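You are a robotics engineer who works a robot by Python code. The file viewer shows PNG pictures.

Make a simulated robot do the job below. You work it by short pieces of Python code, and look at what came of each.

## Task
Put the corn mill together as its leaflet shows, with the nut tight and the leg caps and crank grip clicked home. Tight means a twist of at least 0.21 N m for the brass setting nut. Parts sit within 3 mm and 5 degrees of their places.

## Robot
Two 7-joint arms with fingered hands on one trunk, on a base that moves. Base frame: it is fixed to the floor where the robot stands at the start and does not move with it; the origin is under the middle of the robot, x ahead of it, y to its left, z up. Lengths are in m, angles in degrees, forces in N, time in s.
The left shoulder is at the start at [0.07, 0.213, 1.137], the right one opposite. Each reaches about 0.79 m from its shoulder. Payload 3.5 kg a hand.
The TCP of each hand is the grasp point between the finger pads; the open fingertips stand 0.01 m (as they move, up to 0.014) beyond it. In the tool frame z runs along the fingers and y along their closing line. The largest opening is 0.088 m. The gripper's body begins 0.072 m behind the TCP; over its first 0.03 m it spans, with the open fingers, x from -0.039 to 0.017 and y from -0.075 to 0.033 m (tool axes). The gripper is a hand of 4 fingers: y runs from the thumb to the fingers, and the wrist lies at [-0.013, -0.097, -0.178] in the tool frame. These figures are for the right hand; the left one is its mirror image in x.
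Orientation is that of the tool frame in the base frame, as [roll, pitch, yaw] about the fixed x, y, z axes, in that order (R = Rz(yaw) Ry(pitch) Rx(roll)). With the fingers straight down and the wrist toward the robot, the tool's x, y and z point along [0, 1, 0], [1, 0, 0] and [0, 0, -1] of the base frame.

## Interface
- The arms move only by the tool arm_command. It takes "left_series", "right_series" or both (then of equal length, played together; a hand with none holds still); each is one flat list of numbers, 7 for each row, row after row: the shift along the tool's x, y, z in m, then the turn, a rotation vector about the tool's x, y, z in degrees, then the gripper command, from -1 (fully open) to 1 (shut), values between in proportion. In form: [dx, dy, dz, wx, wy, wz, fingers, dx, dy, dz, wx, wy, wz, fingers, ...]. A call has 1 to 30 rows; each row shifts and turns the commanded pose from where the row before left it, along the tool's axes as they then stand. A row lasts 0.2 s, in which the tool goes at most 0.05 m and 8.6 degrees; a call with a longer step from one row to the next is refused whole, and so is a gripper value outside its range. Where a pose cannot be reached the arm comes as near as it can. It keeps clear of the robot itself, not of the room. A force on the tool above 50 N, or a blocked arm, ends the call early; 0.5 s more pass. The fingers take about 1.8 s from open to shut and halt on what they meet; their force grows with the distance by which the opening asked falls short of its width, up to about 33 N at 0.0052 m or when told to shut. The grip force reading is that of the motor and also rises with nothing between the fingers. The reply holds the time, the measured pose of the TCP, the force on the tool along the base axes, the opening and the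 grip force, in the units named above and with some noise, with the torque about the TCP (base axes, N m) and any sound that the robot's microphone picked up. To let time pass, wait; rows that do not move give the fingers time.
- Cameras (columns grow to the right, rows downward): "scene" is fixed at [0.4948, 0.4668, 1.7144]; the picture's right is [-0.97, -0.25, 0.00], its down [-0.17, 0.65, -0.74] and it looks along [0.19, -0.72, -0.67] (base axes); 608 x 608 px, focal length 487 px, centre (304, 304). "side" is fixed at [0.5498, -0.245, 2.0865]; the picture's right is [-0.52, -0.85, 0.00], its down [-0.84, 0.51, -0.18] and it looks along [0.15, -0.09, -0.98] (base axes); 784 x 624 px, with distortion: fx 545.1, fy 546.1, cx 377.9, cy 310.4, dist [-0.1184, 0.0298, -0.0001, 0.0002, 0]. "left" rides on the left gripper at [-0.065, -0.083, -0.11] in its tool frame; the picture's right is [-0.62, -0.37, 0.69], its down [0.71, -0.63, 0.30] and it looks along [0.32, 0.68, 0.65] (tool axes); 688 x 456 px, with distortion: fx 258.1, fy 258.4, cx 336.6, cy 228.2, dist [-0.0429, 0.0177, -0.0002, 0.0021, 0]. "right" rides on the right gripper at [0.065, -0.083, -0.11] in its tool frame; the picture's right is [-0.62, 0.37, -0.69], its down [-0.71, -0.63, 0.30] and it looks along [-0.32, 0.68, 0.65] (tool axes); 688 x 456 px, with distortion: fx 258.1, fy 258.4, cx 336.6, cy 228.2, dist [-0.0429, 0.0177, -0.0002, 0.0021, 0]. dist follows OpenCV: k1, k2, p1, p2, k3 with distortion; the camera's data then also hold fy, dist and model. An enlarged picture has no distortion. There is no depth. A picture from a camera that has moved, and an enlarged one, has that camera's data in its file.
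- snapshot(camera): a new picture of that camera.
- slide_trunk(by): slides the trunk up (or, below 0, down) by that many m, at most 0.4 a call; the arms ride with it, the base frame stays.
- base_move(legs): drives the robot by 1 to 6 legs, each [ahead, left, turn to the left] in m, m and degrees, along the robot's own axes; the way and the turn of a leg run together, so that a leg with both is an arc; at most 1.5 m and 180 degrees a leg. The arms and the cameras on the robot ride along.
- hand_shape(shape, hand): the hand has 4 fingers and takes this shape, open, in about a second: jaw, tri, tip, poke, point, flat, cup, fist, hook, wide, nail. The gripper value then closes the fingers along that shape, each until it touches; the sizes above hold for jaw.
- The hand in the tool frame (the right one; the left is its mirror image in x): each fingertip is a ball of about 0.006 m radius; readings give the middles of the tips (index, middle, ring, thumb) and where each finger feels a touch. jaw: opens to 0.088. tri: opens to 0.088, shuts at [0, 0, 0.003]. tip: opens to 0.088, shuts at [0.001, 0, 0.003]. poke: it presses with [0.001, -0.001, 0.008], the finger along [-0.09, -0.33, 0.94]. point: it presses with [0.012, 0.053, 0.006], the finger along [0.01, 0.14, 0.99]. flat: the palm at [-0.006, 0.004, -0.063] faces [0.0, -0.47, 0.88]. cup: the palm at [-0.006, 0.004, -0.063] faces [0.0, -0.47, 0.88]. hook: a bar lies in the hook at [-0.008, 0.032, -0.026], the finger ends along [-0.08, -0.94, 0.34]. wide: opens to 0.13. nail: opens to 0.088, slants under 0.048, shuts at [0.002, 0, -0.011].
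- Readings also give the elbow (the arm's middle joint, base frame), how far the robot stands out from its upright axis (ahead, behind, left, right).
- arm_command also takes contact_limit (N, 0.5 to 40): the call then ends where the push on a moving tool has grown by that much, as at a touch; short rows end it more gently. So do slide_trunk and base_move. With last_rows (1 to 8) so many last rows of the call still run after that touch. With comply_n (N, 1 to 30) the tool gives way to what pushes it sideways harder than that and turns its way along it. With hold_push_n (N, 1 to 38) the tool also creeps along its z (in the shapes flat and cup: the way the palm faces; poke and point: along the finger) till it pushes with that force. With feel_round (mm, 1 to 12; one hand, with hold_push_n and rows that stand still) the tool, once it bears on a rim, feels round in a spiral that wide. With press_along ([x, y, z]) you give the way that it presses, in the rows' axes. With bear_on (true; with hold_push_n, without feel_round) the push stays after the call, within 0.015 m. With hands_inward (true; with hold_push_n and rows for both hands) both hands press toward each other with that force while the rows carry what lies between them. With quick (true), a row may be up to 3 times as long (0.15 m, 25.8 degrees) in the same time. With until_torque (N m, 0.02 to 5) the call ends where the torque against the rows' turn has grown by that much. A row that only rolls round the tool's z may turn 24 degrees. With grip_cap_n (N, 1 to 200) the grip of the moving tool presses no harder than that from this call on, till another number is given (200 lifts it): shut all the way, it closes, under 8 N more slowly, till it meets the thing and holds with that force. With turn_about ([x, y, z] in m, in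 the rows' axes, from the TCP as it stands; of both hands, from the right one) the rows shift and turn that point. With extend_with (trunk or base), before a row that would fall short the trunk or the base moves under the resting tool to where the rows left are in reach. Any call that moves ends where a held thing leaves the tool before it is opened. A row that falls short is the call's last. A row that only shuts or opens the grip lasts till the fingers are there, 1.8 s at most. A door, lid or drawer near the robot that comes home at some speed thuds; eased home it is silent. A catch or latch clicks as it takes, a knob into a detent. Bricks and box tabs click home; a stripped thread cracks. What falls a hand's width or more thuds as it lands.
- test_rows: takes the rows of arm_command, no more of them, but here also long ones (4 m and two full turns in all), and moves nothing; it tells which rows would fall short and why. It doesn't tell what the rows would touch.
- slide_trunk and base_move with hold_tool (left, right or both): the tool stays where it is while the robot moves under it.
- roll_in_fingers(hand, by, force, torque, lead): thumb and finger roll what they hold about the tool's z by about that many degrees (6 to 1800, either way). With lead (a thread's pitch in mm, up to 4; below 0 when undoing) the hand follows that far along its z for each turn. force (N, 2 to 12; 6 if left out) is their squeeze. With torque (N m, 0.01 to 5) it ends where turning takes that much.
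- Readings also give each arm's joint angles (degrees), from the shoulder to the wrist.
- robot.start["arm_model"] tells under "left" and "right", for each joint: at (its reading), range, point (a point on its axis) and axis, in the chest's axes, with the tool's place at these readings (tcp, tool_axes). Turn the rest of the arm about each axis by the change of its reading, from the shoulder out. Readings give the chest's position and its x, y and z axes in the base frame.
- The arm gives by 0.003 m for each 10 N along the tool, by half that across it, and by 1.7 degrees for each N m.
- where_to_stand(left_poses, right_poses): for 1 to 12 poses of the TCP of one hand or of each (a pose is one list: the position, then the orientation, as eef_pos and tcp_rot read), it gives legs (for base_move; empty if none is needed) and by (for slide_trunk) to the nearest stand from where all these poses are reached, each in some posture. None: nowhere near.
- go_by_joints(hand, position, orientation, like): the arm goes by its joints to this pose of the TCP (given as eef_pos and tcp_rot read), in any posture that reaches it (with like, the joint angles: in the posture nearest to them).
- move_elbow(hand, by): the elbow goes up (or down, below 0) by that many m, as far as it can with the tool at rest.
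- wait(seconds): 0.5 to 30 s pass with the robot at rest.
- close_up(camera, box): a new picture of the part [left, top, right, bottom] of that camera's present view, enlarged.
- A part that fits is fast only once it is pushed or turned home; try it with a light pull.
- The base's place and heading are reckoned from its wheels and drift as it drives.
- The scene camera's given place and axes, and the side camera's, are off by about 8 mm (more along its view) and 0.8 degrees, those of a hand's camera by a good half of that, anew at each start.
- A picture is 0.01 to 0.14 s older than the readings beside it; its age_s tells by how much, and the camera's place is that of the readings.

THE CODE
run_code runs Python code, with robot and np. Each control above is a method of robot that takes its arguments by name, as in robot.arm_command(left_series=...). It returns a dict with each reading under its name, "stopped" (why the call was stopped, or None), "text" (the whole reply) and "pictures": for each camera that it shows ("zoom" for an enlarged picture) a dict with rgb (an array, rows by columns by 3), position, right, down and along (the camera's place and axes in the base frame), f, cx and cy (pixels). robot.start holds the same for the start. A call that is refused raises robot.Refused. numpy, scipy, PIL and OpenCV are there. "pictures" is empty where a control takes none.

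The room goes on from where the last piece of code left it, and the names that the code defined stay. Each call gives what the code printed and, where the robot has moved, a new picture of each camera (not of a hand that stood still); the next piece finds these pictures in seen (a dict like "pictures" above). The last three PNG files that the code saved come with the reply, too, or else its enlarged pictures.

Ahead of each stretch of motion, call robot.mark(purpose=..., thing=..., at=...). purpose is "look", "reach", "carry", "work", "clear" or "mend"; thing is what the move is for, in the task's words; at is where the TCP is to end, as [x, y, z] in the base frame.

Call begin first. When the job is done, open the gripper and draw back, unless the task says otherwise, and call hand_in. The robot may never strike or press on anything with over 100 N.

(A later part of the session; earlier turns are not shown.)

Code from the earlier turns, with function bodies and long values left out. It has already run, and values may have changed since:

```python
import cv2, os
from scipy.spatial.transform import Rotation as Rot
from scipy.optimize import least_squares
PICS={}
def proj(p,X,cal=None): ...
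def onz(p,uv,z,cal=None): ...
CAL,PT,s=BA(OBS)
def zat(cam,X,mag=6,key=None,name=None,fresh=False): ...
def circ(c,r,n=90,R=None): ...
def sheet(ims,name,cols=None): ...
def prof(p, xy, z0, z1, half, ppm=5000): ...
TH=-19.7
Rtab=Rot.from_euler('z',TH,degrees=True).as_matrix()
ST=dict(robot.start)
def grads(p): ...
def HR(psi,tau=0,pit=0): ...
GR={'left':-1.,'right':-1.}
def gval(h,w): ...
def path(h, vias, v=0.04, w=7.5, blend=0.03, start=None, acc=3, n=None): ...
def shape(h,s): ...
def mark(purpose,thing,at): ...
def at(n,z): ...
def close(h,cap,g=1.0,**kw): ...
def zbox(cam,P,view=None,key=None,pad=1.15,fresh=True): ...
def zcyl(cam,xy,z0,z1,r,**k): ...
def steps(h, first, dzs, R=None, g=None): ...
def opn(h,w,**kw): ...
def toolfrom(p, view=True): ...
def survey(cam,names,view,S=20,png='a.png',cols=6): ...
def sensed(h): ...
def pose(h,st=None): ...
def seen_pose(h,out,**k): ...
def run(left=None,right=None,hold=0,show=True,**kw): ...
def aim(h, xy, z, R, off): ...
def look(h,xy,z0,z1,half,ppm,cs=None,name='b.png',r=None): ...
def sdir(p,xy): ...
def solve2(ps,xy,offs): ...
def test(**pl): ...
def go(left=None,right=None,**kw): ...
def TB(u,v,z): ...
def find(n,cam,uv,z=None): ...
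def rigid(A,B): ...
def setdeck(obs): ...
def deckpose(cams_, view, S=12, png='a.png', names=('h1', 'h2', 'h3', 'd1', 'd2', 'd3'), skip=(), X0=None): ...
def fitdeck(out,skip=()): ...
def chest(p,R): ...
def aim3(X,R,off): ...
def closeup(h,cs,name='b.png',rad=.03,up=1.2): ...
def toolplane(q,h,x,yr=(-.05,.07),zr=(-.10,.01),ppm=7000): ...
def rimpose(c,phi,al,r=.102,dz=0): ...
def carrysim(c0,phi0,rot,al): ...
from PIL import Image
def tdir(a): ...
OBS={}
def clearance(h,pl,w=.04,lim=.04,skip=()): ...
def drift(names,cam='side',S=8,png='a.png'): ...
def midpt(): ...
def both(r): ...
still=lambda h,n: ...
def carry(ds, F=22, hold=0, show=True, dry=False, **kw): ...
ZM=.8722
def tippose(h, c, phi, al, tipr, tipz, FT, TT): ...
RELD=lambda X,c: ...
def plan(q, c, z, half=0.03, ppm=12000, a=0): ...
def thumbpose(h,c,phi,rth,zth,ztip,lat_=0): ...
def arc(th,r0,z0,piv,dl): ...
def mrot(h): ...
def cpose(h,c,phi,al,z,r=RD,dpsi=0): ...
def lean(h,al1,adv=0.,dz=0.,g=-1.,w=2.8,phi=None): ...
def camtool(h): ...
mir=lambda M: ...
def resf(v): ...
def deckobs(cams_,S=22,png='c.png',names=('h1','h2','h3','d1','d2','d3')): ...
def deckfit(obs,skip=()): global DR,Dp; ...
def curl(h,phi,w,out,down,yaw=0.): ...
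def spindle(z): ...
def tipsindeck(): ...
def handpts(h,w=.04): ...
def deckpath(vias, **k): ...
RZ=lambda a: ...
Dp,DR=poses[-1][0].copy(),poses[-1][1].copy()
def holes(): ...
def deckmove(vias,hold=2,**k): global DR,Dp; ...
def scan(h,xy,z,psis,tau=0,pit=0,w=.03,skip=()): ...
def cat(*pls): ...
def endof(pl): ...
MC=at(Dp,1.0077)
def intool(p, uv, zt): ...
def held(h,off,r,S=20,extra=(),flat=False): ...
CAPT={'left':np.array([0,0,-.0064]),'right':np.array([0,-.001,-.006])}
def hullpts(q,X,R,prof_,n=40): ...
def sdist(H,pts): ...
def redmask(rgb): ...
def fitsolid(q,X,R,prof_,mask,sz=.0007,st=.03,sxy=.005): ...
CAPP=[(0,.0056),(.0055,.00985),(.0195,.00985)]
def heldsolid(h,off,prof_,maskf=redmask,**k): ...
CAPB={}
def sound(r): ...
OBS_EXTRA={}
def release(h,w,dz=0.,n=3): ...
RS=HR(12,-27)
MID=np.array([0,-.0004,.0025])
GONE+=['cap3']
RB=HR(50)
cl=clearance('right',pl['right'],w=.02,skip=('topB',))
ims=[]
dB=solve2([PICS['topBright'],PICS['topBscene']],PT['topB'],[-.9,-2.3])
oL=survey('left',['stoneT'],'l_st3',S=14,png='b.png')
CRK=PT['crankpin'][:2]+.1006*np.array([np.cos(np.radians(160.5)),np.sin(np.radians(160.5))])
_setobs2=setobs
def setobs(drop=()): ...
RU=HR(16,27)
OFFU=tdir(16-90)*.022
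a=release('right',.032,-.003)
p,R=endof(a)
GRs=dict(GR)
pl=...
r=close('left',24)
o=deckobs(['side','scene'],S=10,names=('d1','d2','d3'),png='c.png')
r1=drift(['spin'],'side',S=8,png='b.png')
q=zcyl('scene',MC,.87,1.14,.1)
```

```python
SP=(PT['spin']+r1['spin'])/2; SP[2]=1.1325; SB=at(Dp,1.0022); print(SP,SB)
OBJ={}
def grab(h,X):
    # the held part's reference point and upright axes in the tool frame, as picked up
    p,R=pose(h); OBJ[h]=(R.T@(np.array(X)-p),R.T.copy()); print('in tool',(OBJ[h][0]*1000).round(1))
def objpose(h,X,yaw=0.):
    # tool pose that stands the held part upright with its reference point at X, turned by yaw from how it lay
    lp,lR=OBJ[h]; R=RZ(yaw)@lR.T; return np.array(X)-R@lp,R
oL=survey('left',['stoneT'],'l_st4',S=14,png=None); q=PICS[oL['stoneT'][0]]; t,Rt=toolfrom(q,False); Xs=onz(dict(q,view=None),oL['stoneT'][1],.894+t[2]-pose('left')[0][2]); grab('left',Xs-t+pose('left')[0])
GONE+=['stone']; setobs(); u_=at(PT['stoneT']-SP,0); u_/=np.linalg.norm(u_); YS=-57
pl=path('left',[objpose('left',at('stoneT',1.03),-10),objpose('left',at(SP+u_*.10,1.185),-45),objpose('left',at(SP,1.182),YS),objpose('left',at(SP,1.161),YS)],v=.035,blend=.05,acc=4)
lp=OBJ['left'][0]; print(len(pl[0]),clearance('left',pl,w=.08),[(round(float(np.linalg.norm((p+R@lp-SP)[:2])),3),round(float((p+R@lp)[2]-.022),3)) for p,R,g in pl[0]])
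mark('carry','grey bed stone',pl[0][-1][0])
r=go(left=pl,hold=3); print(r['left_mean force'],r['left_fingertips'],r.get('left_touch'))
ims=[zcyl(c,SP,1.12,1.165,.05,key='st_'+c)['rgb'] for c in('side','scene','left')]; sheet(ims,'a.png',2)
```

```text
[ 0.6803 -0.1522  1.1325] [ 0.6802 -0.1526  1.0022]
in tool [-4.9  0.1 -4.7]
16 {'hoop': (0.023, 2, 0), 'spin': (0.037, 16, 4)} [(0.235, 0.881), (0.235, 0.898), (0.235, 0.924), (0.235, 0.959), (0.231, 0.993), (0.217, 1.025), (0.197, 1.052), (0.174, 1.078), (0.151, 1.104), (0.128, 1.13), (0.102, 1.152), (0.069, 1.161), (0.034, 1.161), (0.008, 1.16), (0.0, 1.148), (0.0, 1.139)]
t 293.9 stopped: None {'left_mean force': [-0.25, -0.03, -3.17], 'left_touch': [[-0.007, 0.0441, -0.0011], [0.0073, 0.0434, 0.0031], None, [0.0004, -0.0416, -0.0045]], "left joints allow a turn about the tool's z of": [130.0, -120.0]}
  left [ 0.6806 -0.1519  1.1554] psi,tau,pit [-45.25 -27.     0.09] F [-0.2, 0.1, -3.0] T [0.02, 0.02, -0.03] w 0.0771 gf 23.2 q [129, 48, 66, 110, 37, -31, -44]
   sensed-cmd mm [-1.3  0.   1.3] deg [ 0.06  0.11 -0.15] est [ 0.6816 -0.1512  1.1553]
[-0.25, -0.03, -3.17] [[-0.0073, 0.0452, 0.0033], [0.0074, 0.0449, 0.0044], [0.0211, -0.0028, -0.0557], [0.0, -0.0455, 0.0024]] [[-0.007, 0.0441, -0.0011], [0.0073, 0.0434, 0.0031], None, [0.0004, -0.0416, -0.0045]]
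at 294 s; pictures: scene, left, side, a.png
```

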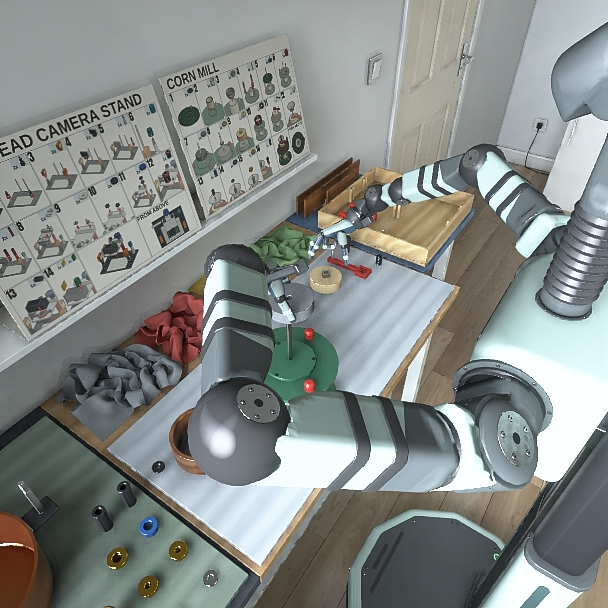

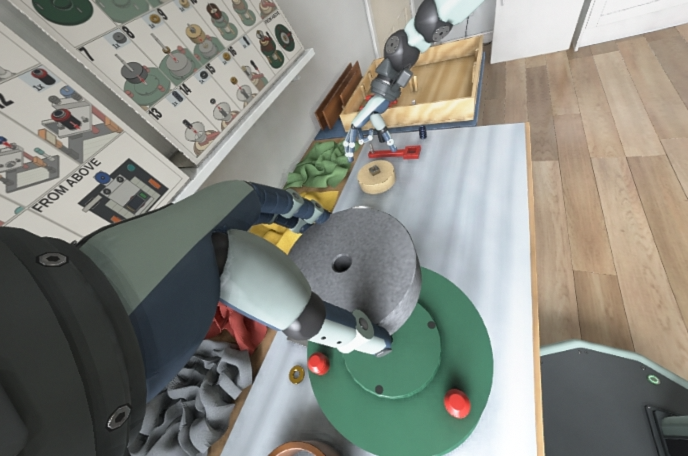

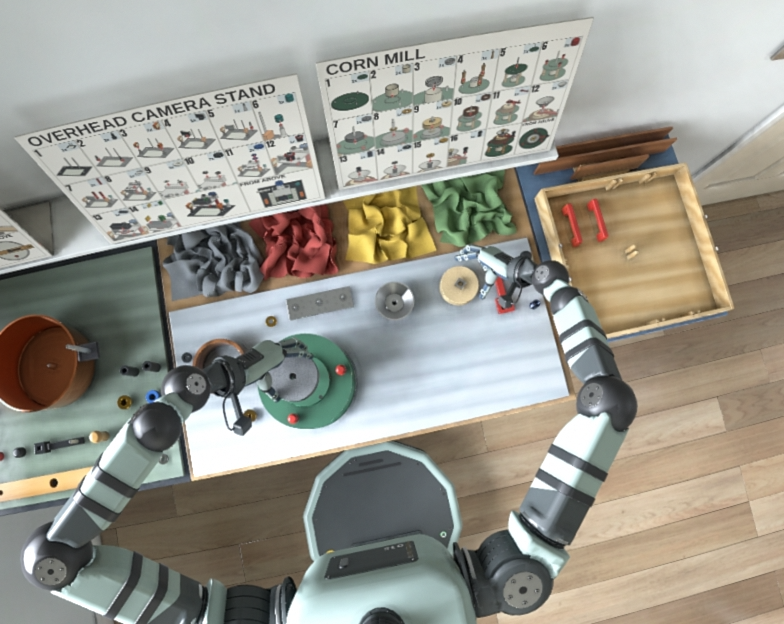

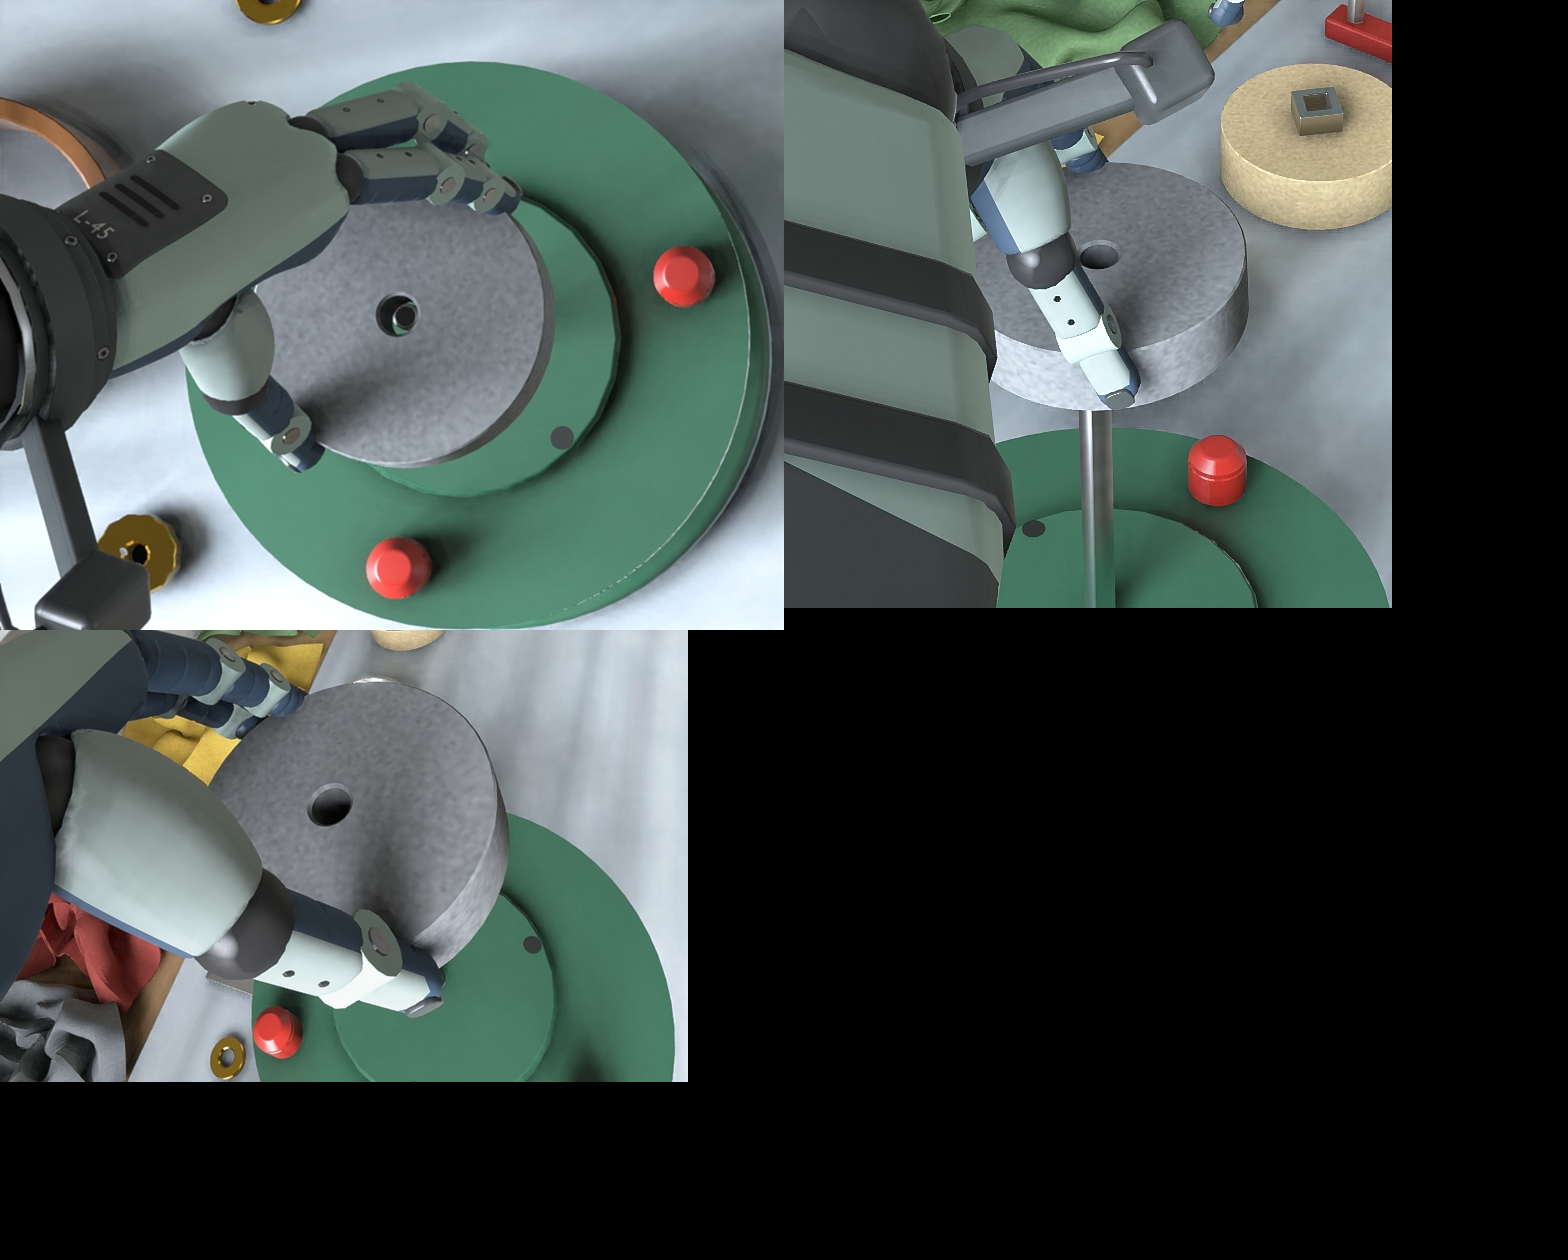

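```python
def fitrings(ps,X,R,rings,ws=(8,4,2),n=90,st=.05,sp=.004,png=None,camfree=True):
    # pose (point X, axis R[:,2]) of a round part from its circles (height, radius) in several pictures
    G=[grads(p) for p in ps]; v=np.zeros(5+2*len(ps)); T=lambda v:(X+v[:3],Rot.from_rotvec([v[3],v[4],0]).as_matrix()@R)
    hand=[p['cam'] in('left','right') for p in ps]
    def pr(v,i,dz,r):
        x,Q=T(v); return proj(ps[i],circ(x+Q@[0,0,dz],r,n,Q))+(v[5+2*i:7+2*i] if hand[i] and camfree else 0)
    for w in ws:
        E=[]
        for i,p in enumerate(ps):
            gx,gy=G[i]; H,W=p['rgb'].shape[:2]
            for dz,r in rings:
                q=pr(v,i,dz,r); t=np.roll(q,-1,0)-np.roll(q,1,0); t/=np.linalg.norm(t,axis=1)[:,None]; nn=np.stack([t[:,1],-t[:,0]],1)
                s=np.arange(-w,w+.01,.25); P=(q[:,None]+s[None,:,None]*nn[:,None]).astype(np.float32); a=0; b=0
                for c in range(3):
                    X_,Y_=cv2.remap(gx[c],P[...,0],P[...,1],cv2.INTER_LINEAR),cv2.remap(gy[c],P[...,0],P[...,1],cv2.INTER_LINEAR)
                    a=a+(X_*nn[:,:1]+Y_*nn[:,1:])**2; b=b+(X_*t[:,:1]+Y_*t[:,1:])**2
                k=a.argmax(1); j=np.arange(n); ok=(k>0)&(k<len(s)-1)&(a[j,k]>6*b[j,k])&(a[j,k]>np.median(a[j,k])*.15)
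                wt=min(1,np.linalg.norm(np.roll(q,1,0)-q,axis=1).mean()/3)**.5
                E.append((i,dz,r,ok,q+s[k][:,None]*nn,nn,wt))
        def res(u): return np.concatenate([wt*((pr(u,i,dz,r)-e)*nn).sum(1)[ok] for i,dz,r,ok,e,nn,wt in E]+[u[:3]/sp,u[3:5]/st,u[5:]/1.5])
        s_=least_squares(res,v,loss='cauchy',f_scale=.7,x_scale=np.r_[[1e-3]*3,[.01]*2,[1]*(2*len(ps))]); v=s_.x
    x,Q=T(v)
    if png:
        ims=[]
        for i,p in enumerate(ps):
            im=p['rgb'].copy()
            for dz,r in rings:
                for a in pr(v,i,dz,r): cv2.circle(im,tuple(np.round(a*8).astype(int)),8,(255,0,255),-1,cv2.LINE_AA,3)
            ims.append(im)
        sheet(ims,png,2)
    return x,Q
p,R=pose('left'); X0=p+R@OBJ['left'][0]
ps=[PICS['st_'+c] for c in('side','scene','left')]
Xs,Qs=fitrings(ps,X0,np.eye(3),[(0,.0423),(0,.0062)],png='a.png'); print(X0,Xs,np.degrees(Qs[:2,2]).round(2)); print('hole bottom - tip',((Xs-Qs[:,2]*.022-SP)*1000).round(1))
q=zat('side',SP,6); sheet([plan(q,SP,SP[2],half=.012,ppm=25000,a=-TH),plan(q,SP,Xs[2],half=.012,ppm=25000,a=-TH)],'b.png')
```

```text
[ 0.6796 -0.1522  1.1617] [ 0.6779 -0.153   1.1601] [2.73 0.74]
hole bottom - tip [-3.5 -1.1  5.7]
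at 294 s; pictures: a.png, b.png
```

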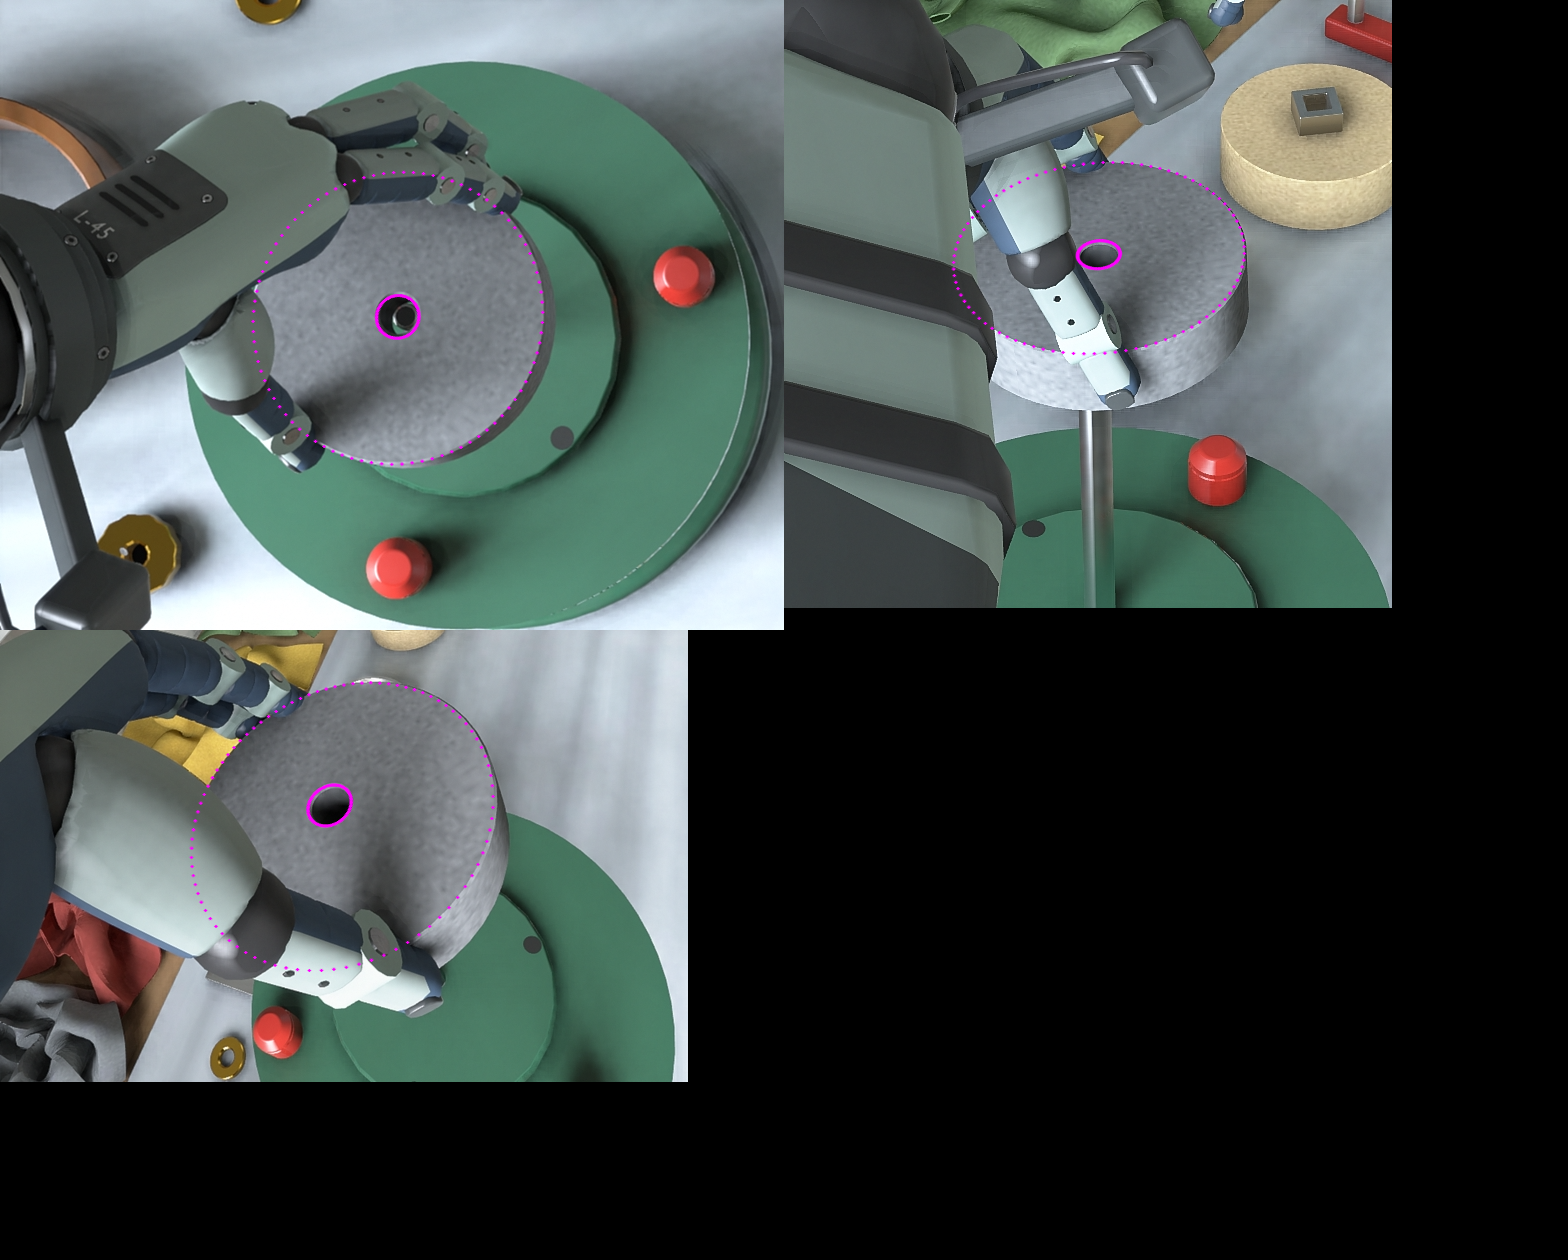

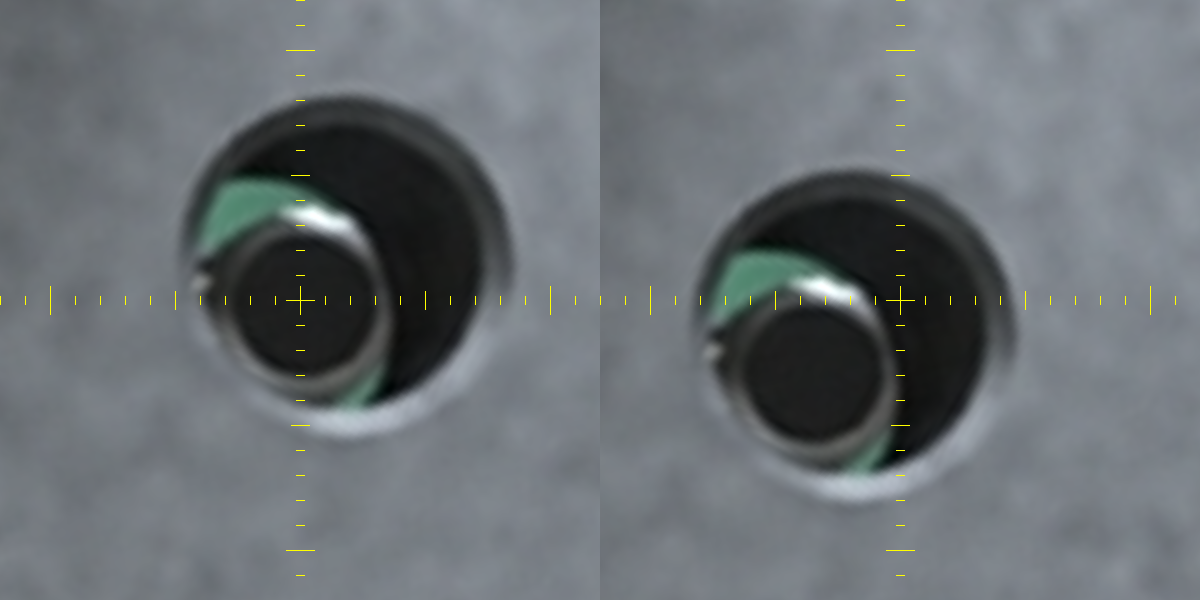

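```python
def regrab(h,X,Q):
    # update the held part's pose in the tool from its seen point X and axes Q; the yaw is counted from now
    p,R=pose(h); OBJ[h]=(R.T@(np.array(X)-p),R.T@Q)
def axis(z): return SB+(SP-SB)*(z-SB[2])/(SP[2]-SB[2])
def slide(h,zs,yaw=0.,g=None):
    return [objpose(h,axis(z),yaw)+(GR[h] if g is None else g,) for z in zs],pose(h)
regrab('left',at(SP+[-.0020,-.0012,0],1.1603),Qs)
zs=[1.1595,1.157,1.154,1.151]+list(np.arange(1.146,1.03,-.005))+[1.028,1.0255,1.0235,1.0215,1.0195]
pl=slide('left',zs); print(len(zs),clearance('left',pl,w=.08,skip=('boss',)))
mark('carry','grey bed stone (down the spindle)',pl[0][-1][0])
r=go(left=(pl[0][:8],pl[1]),contact_limit=4)
if not r['stopped']: r=go(left=(pl[0][8:],pl[0][7][:2]),contact_limit=5)
p,R=pose('left'); print('stone top',p+R@OBJ['left'][0],sound(r))
ims=[zcyl(c,SP,1.0,1.06,.06,key='st_'+c)['rgb'] for c in('scene','left')]; sheet(ims,'a.png',2)
```

```text
33 {'spin': (0.013, 21, 3), 'topB': (0.022, 33, 8), 'deck': (0.005, 33, 4), 'topC': (0.032, 30, 0), 'topA': (0.023, 33, 12)}
t 296.0 stopped: None {'left_touch': [[-0.0084, 0.0429, -0.0011], [0.007, 0.0421, 0.0038], None, [-0.0008, -0.0413, -0.0039]], "left joints allow a turn about the tool's z of": [210.0, -130.0]}
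  left [ 0.6839 -0.149   1.1256] psi,tau,pit [-45.18 -24.1   -0.27] F [0.4, 0.8, -3.2] T [0.01, 0.02, -0.06] w 0.0771 gf 23.2 q [126, 49, 66, 112, 37, -25, -47]
   sensed-cmd mm [ 0.3  1.1 -0.9] deg [ 0.17 -0.03 -0.05] est [ 0.6839 -0.1496  1.1259]
t 301.7 stopped: stopped in row 25 (left hand): the force on the tool changed by as much as was asked; the commanded pose now lies on the row's line, as far along as the tool got {'left_touch': [[-0.0071, 0.0429, -0.0001], [0.0064, 0.0415, 0.004], None, [-0.0012, -0.0421, -0.0039]], "left joints allow a turn about the tool's z of": [200.0, -150.0]}
  left [ 0.6817 -0.1515  1.0197] psi,tau,pit [-45.13 -24.    -0.82] F [-0.4, -0.3, -0.8] T [-0.04, -0.04, 0.0] w 0.0763 gf 23.9 q [114, 48, 59, 114, 27, -13, -56]
   sensed-cmd mm [-1.8 -1.   4.2] deg [-0.23 -0.36 -0.03] est [ 0.6828 -0.1507  1.0189]
stone top [ 0.6793 -0.153   1.0237] []
at 302 s; pictures: scene, left, side, a.png
```

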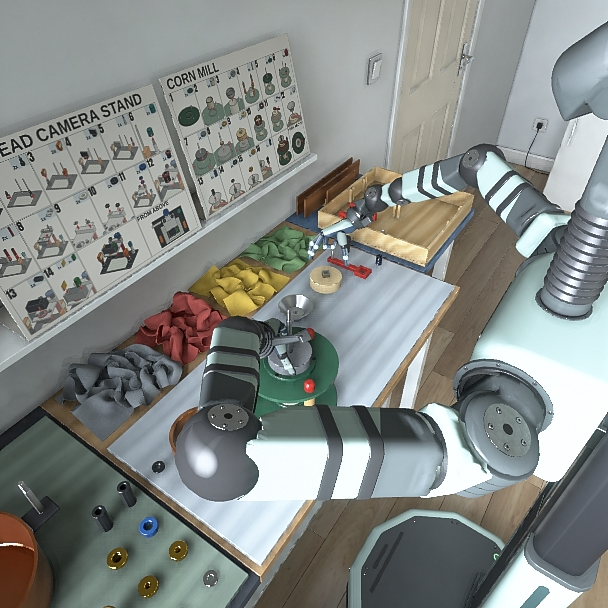

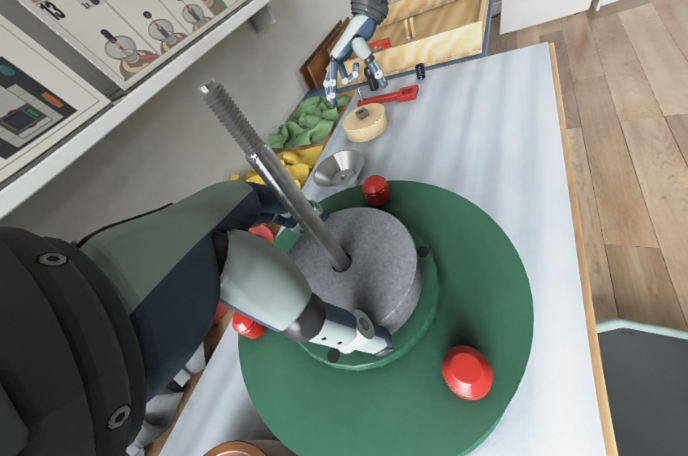

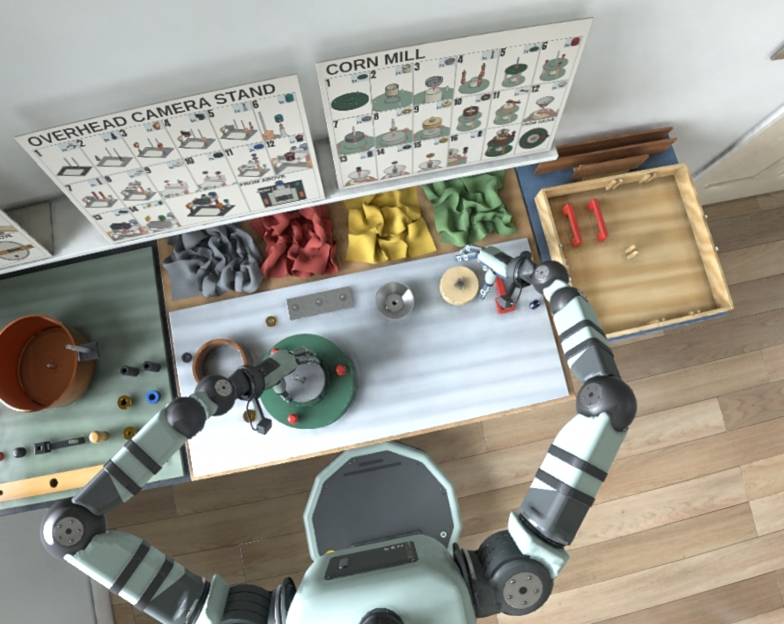

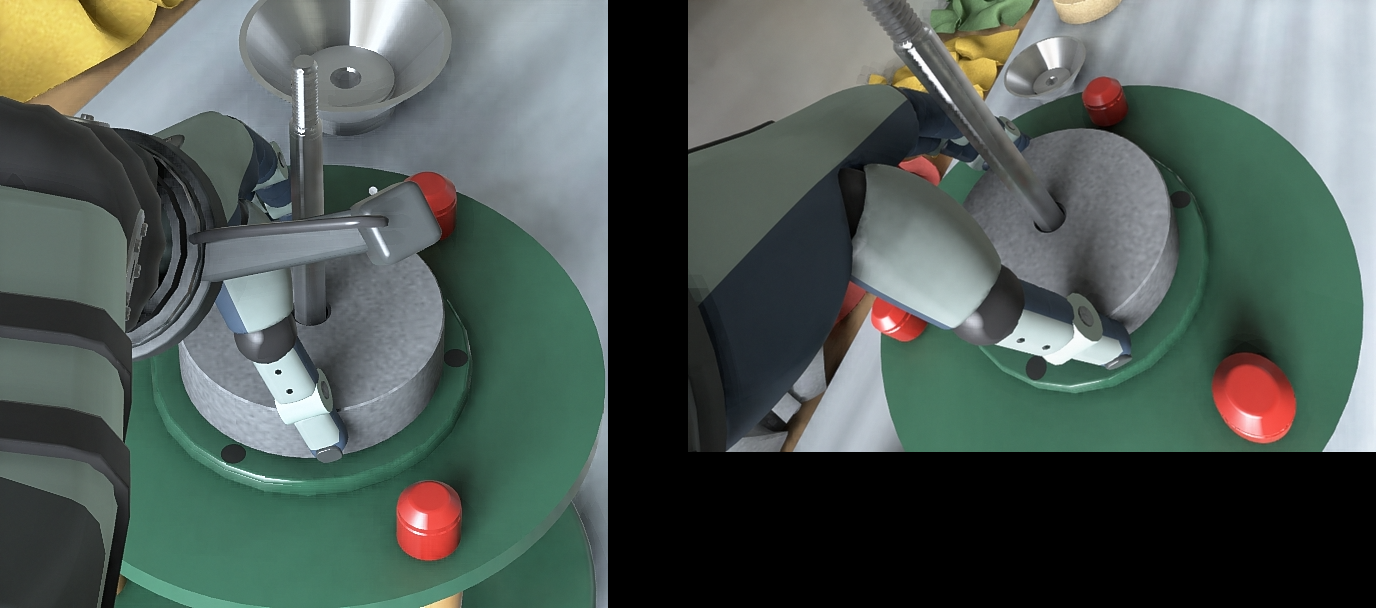

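```python
OBS_EXTRA['stack']=(MC[:2],.0425,1.024); 
for k,v in enumerate(np.arange(-.45,.42,.03)): OBS_EXTRA['drawer9%d'%k]=(TB(.965,v,0)[:2],.035,.925)
setobs(); print(Rtab.T@PT['bwashO'])
for tau in(-27,-22):
    print(scan('left',PT['bwashO'],.868,(-90,-75,-60,-50,-40,-30,-20),tau=tau,w=.036))
print(scan('left',MC,1.02,(-60,-45,-30),tau=-27,w=.026,skip=('stack',)))
q=zat('side',PT['bwashO'],6,fresh=True); Image.fromarray(plan(q,PT['bwashO'],.8763,half=.04,ppm=9000)).save('a.png')
```

```text
[0.8489 0.1506 0.8763]
["-90:-{'drawer': 0.005}", "-75:-{'drawer': 0.006}", "-60:-{'drawer': 0.008}", "-50:q4=32,q7=-72{'hoop': 0.028, 'drawer': 0.01}", "-40:q4=49,q7=-66{'hoop': 0.018, 'deck': 0.026, 'drawer': 0.015}", "-30:q4=60,q7=-59{'topA': 0.027, 'hoop': 0.01, 'deck': 0.011, 'drawer': 0.022}", "-20:q4=69,q7=-52{'topA': 0.013, 'hoop': 0.005, 'deck': -0.002, 'drawer': 0.028}"]
["-90:-{'drawer': 0.014}", "-75:-{'drawer': 0.011}", "-60:q4=23,q7=-79{'drawer': 0.012}", "-50:q4=43,q7=-75{'hoop': 0.028, 'deck': 0.029, 'drawer': 0.015}", "-40:q4=55,q7=-68{'hoop': 0.02, 'deck': 0.015, 'drawer': 0.018}", "-30:q4=64,q7=-61{'topA': 0.016, 'hoop': 0.014, 'deck': 0.0, 'drawer': 0.024}", "-20:q4=72,q7=-53{'topA': 0.002, 'hoop': 0.01, 'deck': -0.012, 'drawer': 0.029}"]
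["-60:q4=102,q7=-65{'spin': 0.007, 'deck': 0.01, 'boss': 0.004}", "-45:q4=111,q7=-54{'topA': 0.027, 'spin': 0.007, 'deck': 0.01, 'boss': 0.004}", "-30:q4=119,q7=-41{'topA': 0.025, 'spin': 0.007, 'deck': 0.01, 'boss': 0.004}"]
at 302 s; pictures: a.png
```

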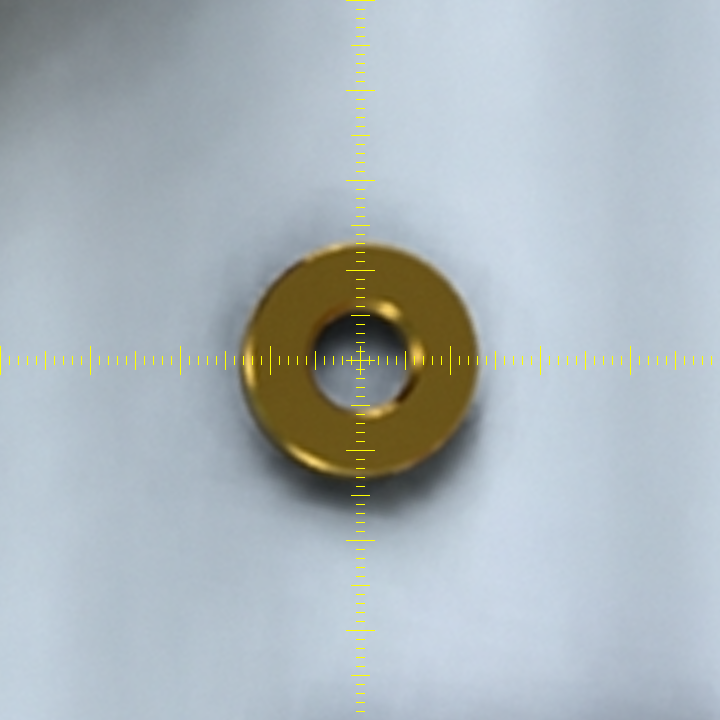

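```python
RW=HR(-42,-25)
p,R=pose('left'); a=([(p,R,-1.)]*3,(p,R)); GRs=dict(GR); GR['left']=-1.
pl=cat(a,path('left',[(p-R[:,2]*.03,R),(p+tdir(40)*.06+[0,0,.055],R),(at(PT['bwashO']+tdir(22)*.004,1.04),RW),(at('bwashO',.925),RW)],start=(p,R),v=.03,blend=.03)); GR.update(GRs)
print(len(pl[0]),clearance('left',(pl[0][5:],pl[0][4][:2]),w=.088))
mark('reach','brass washer',at('bwashO',.87))
r=go(left=pl,hold=1); print(sound(r))
shape('left','nail'); 
r=opn('left',.037); print(r['left_fingertips'])
p,R=pose('left'); ims=[zbox(c,[p+R@np.array([x,y,z]) for x in(-.02,.04) for y in(-.04,.05) for z in(-.07,.02)])['rgb'] for c in('left','scene','side','right')]; sheet(ims,'a.png',2)
```

```text
16 {'topB': (0.036, 0, 8), 'spin': (0.023, 0, 3), 'deck': (0.035, 0, 4), 'boss': (0.029, 0, 4), 'stack': (0.011, 0, 4), 'drawer': (0.023, 11, 5), 'hoop': (0.027, 11, 9)}
t 308.7 stopped: None {"left joints allow a turn about the tool's z of": [30.0, -90.0]}
  left [ 0.849  -0.1467  0.9255] psi,tau,pit [-42.24 -24.8    0.09] F [0.1, -0.4, 0.3] T [-0.01, 0.02, 0.03] w 0.0867 gf 0.1 q [94, 30, 53, 60, 15, -39, -65]
   sensed-cmd mm [-0.6 -1.   0.2] deg [ 0.21 -0.01 -0.23] est [ 0.8496 -0.145   0.9251]
[]
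left nail 0.0875 [[-0.0011, 0.0489, 0.0022], [0.0075, -0.0029, -0.0349], [0.0211, -0.0065, -0.0476], [0.0004, -0.0499, 0.0006]] None
t 311.5 stopped: None {'left_mean force': [-0.01, 0.05, -0.09], "left joints allow a turn about the tool's z of": [30.0, -90.0]}
  left [ 0.8488 -0.1467  0.9257] psi,tau,pit [-42.28 -24.9    0.18] F [0.4, -0.2, -0.7] T [0.01, 0.03, -0.01] w 0.0373 gf 0.0 q [94, 30, 53, 60, 15, -39, -65]
[[-0.0008, 0.0247, -0.0105], [0.0075, -0.0033, -0.0385], [0.0213, -0.0065, -0.0457], [-0.0025, -0.0252, -0.0115]]
at 312 s; pictures: scene, left, side, a.png
```

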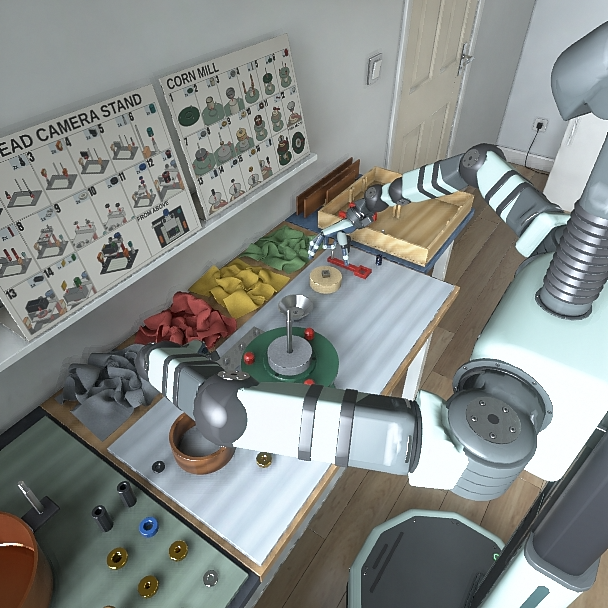

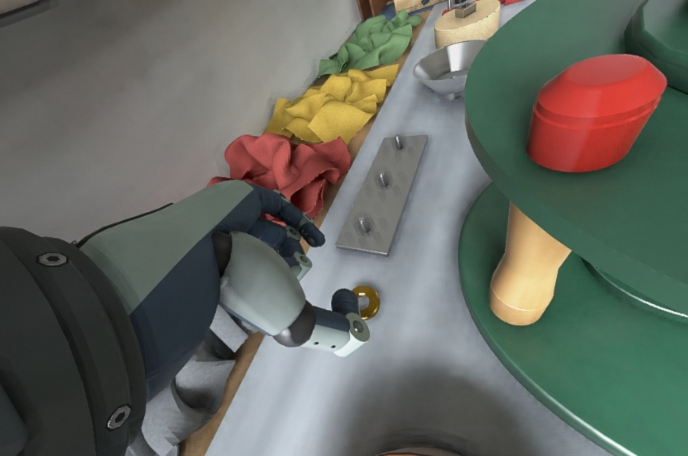

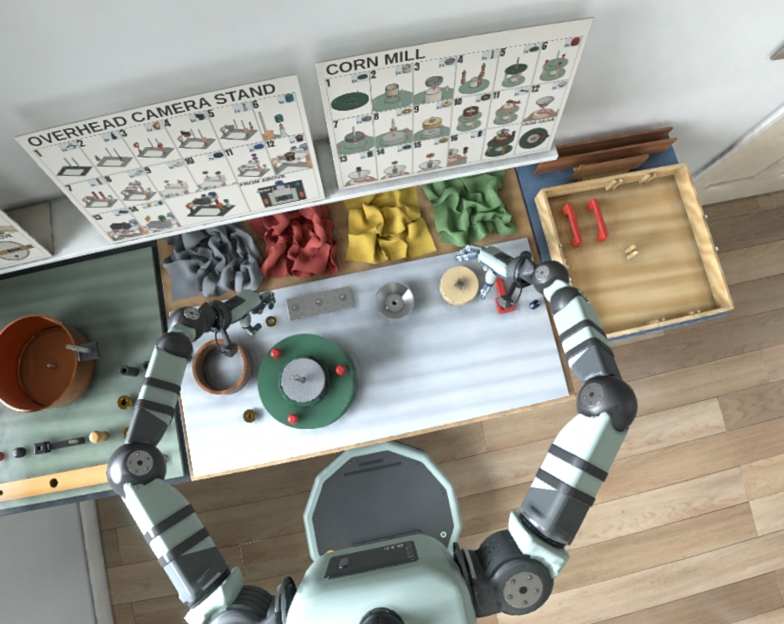

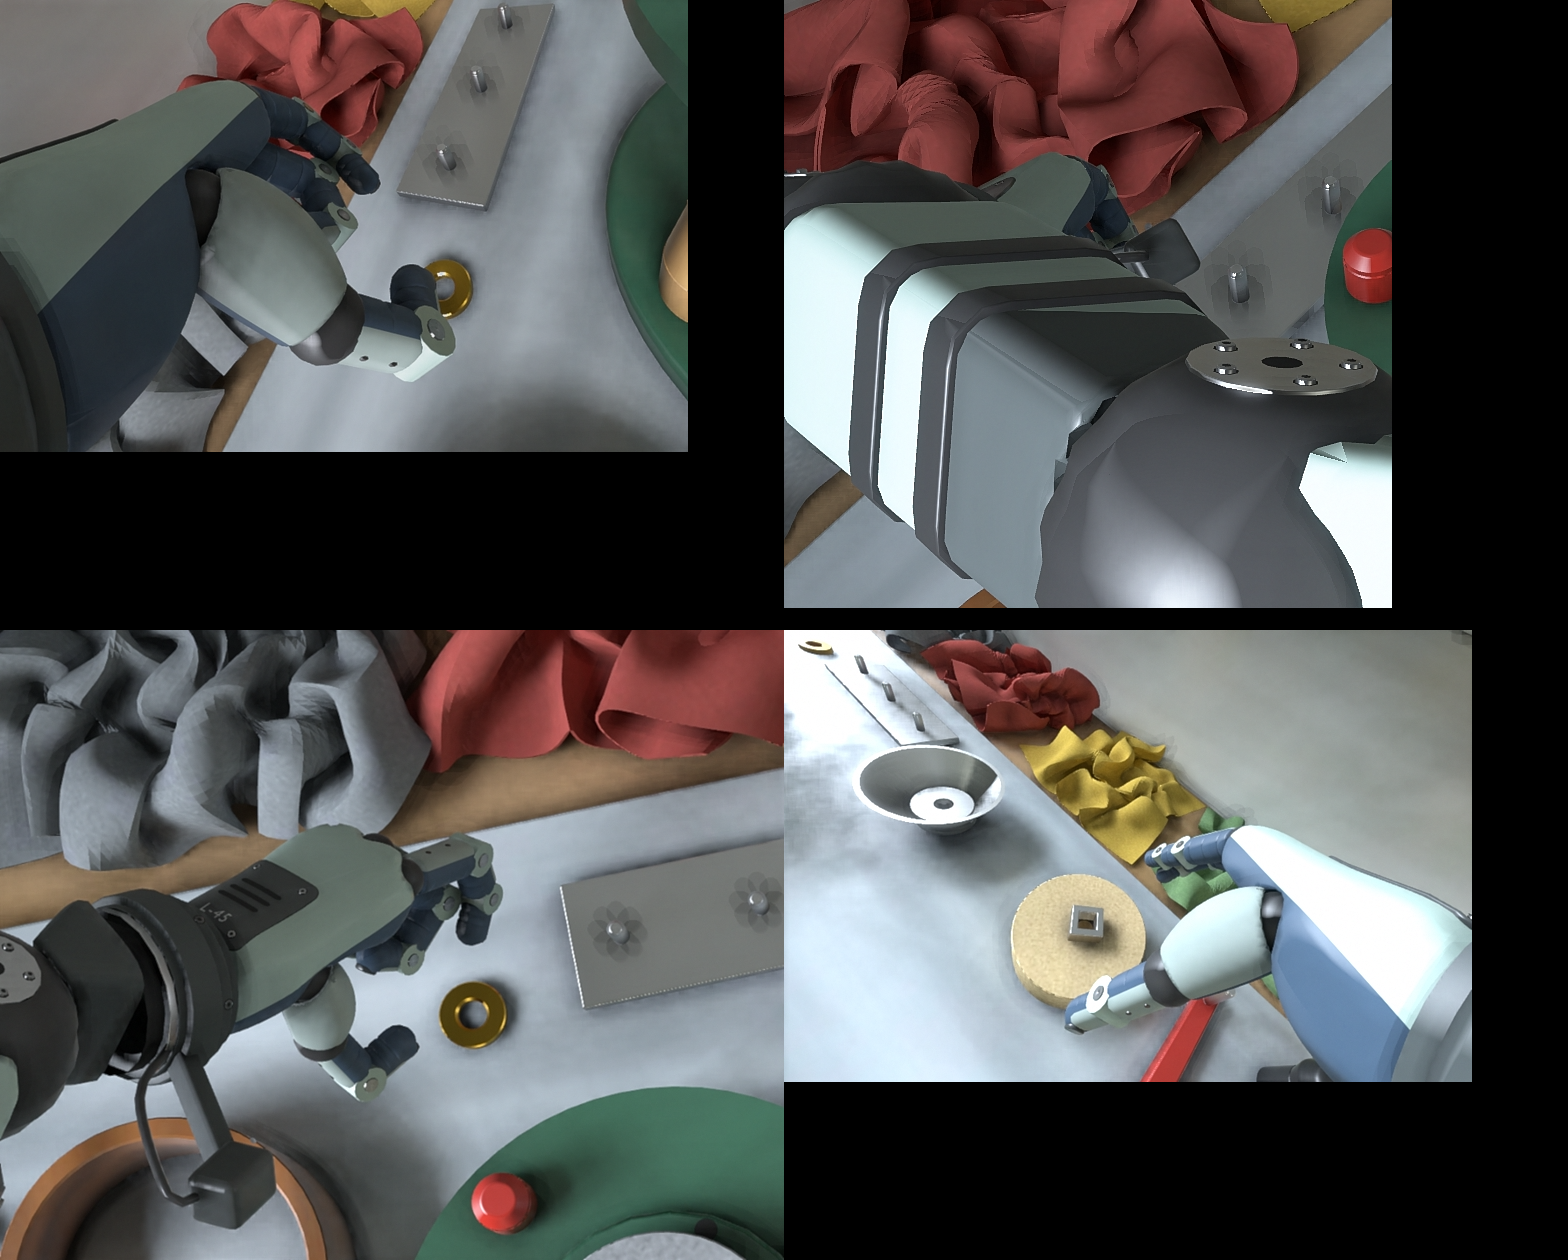

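```python
MIDN=np.array([-.0015,0,-.011])
oL=survey('left',['bwashO'],'l_bw',S=18,png='b.png'); seen_pose('left',oL)
r=go(left=path('left',[(aim3(at('bwashO',.8845),RW,MIDN),RW)],v=.012,acc=2),hold=1)
oL=survey('left',['bwashO'],'l_bw2',S=22,png='c.png'); seen_pose('left',oL)
p,R=pose('left'); ft=np.array(ST['left_fingertips']); print((p+ft[[0,3]]@R.T-at('bwashO',ZM))*1000)
q=zat('side',PT['bwashO'],6,fresh=True); q2=zcyl('left',PT['bwashO'],.87,.89,.035)
sheet([plan(q,PT['bwashO'],.8845,half=.04,ppm=9000,a=-42),q2['rgb']],'a.png')
```

```text
l_bw [ 1.3 -0.5  0. ] [ 0.05  0.09 -0.03] res [-0.1 -0.3]
  tool seen [ 0.8481 -0.1446  0.9249] cam [ 0.8496 -0.144   0.9251] read [ 0.8496 -0.145   0.9251]
t 313.1 stopped: None {"left joints allow a turn about the tool's z of": [20.0, -90.0]}
  left [ 0.8487 -0.1462  0.8748] psi,tau,pit [-41.78 -24.9    0.18] F [0.1, -0.8, 0.5] T [0.0, 0.01, 0.04] w 0.0375 gf 0.1 q [87, 27, 53, 53, 10, -40, -66]
   sensed-cmd mm [ 1.4  0.  -0.5] deg [0.25 0.12 0.26] est [ 0.8475 -0.146   0.8737]
l_bw2 [ 0.2 -0.3  0. ] [ 0.03  0.02 -0.  ] res [ 0.1 -0.1]
  tool seen [ 0.8481 -0.146   0.8721] cam [ 0.8483 -0.1457  0.872 ] read [ 0.8475 -0.146   0.8737]
[[ 13.5843 -21.5138  10.4046]
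 [-10.2775  23.1061  10.8598]]
at 313 s; pictures: scene, left, side, b.png, c.png, a.png
```

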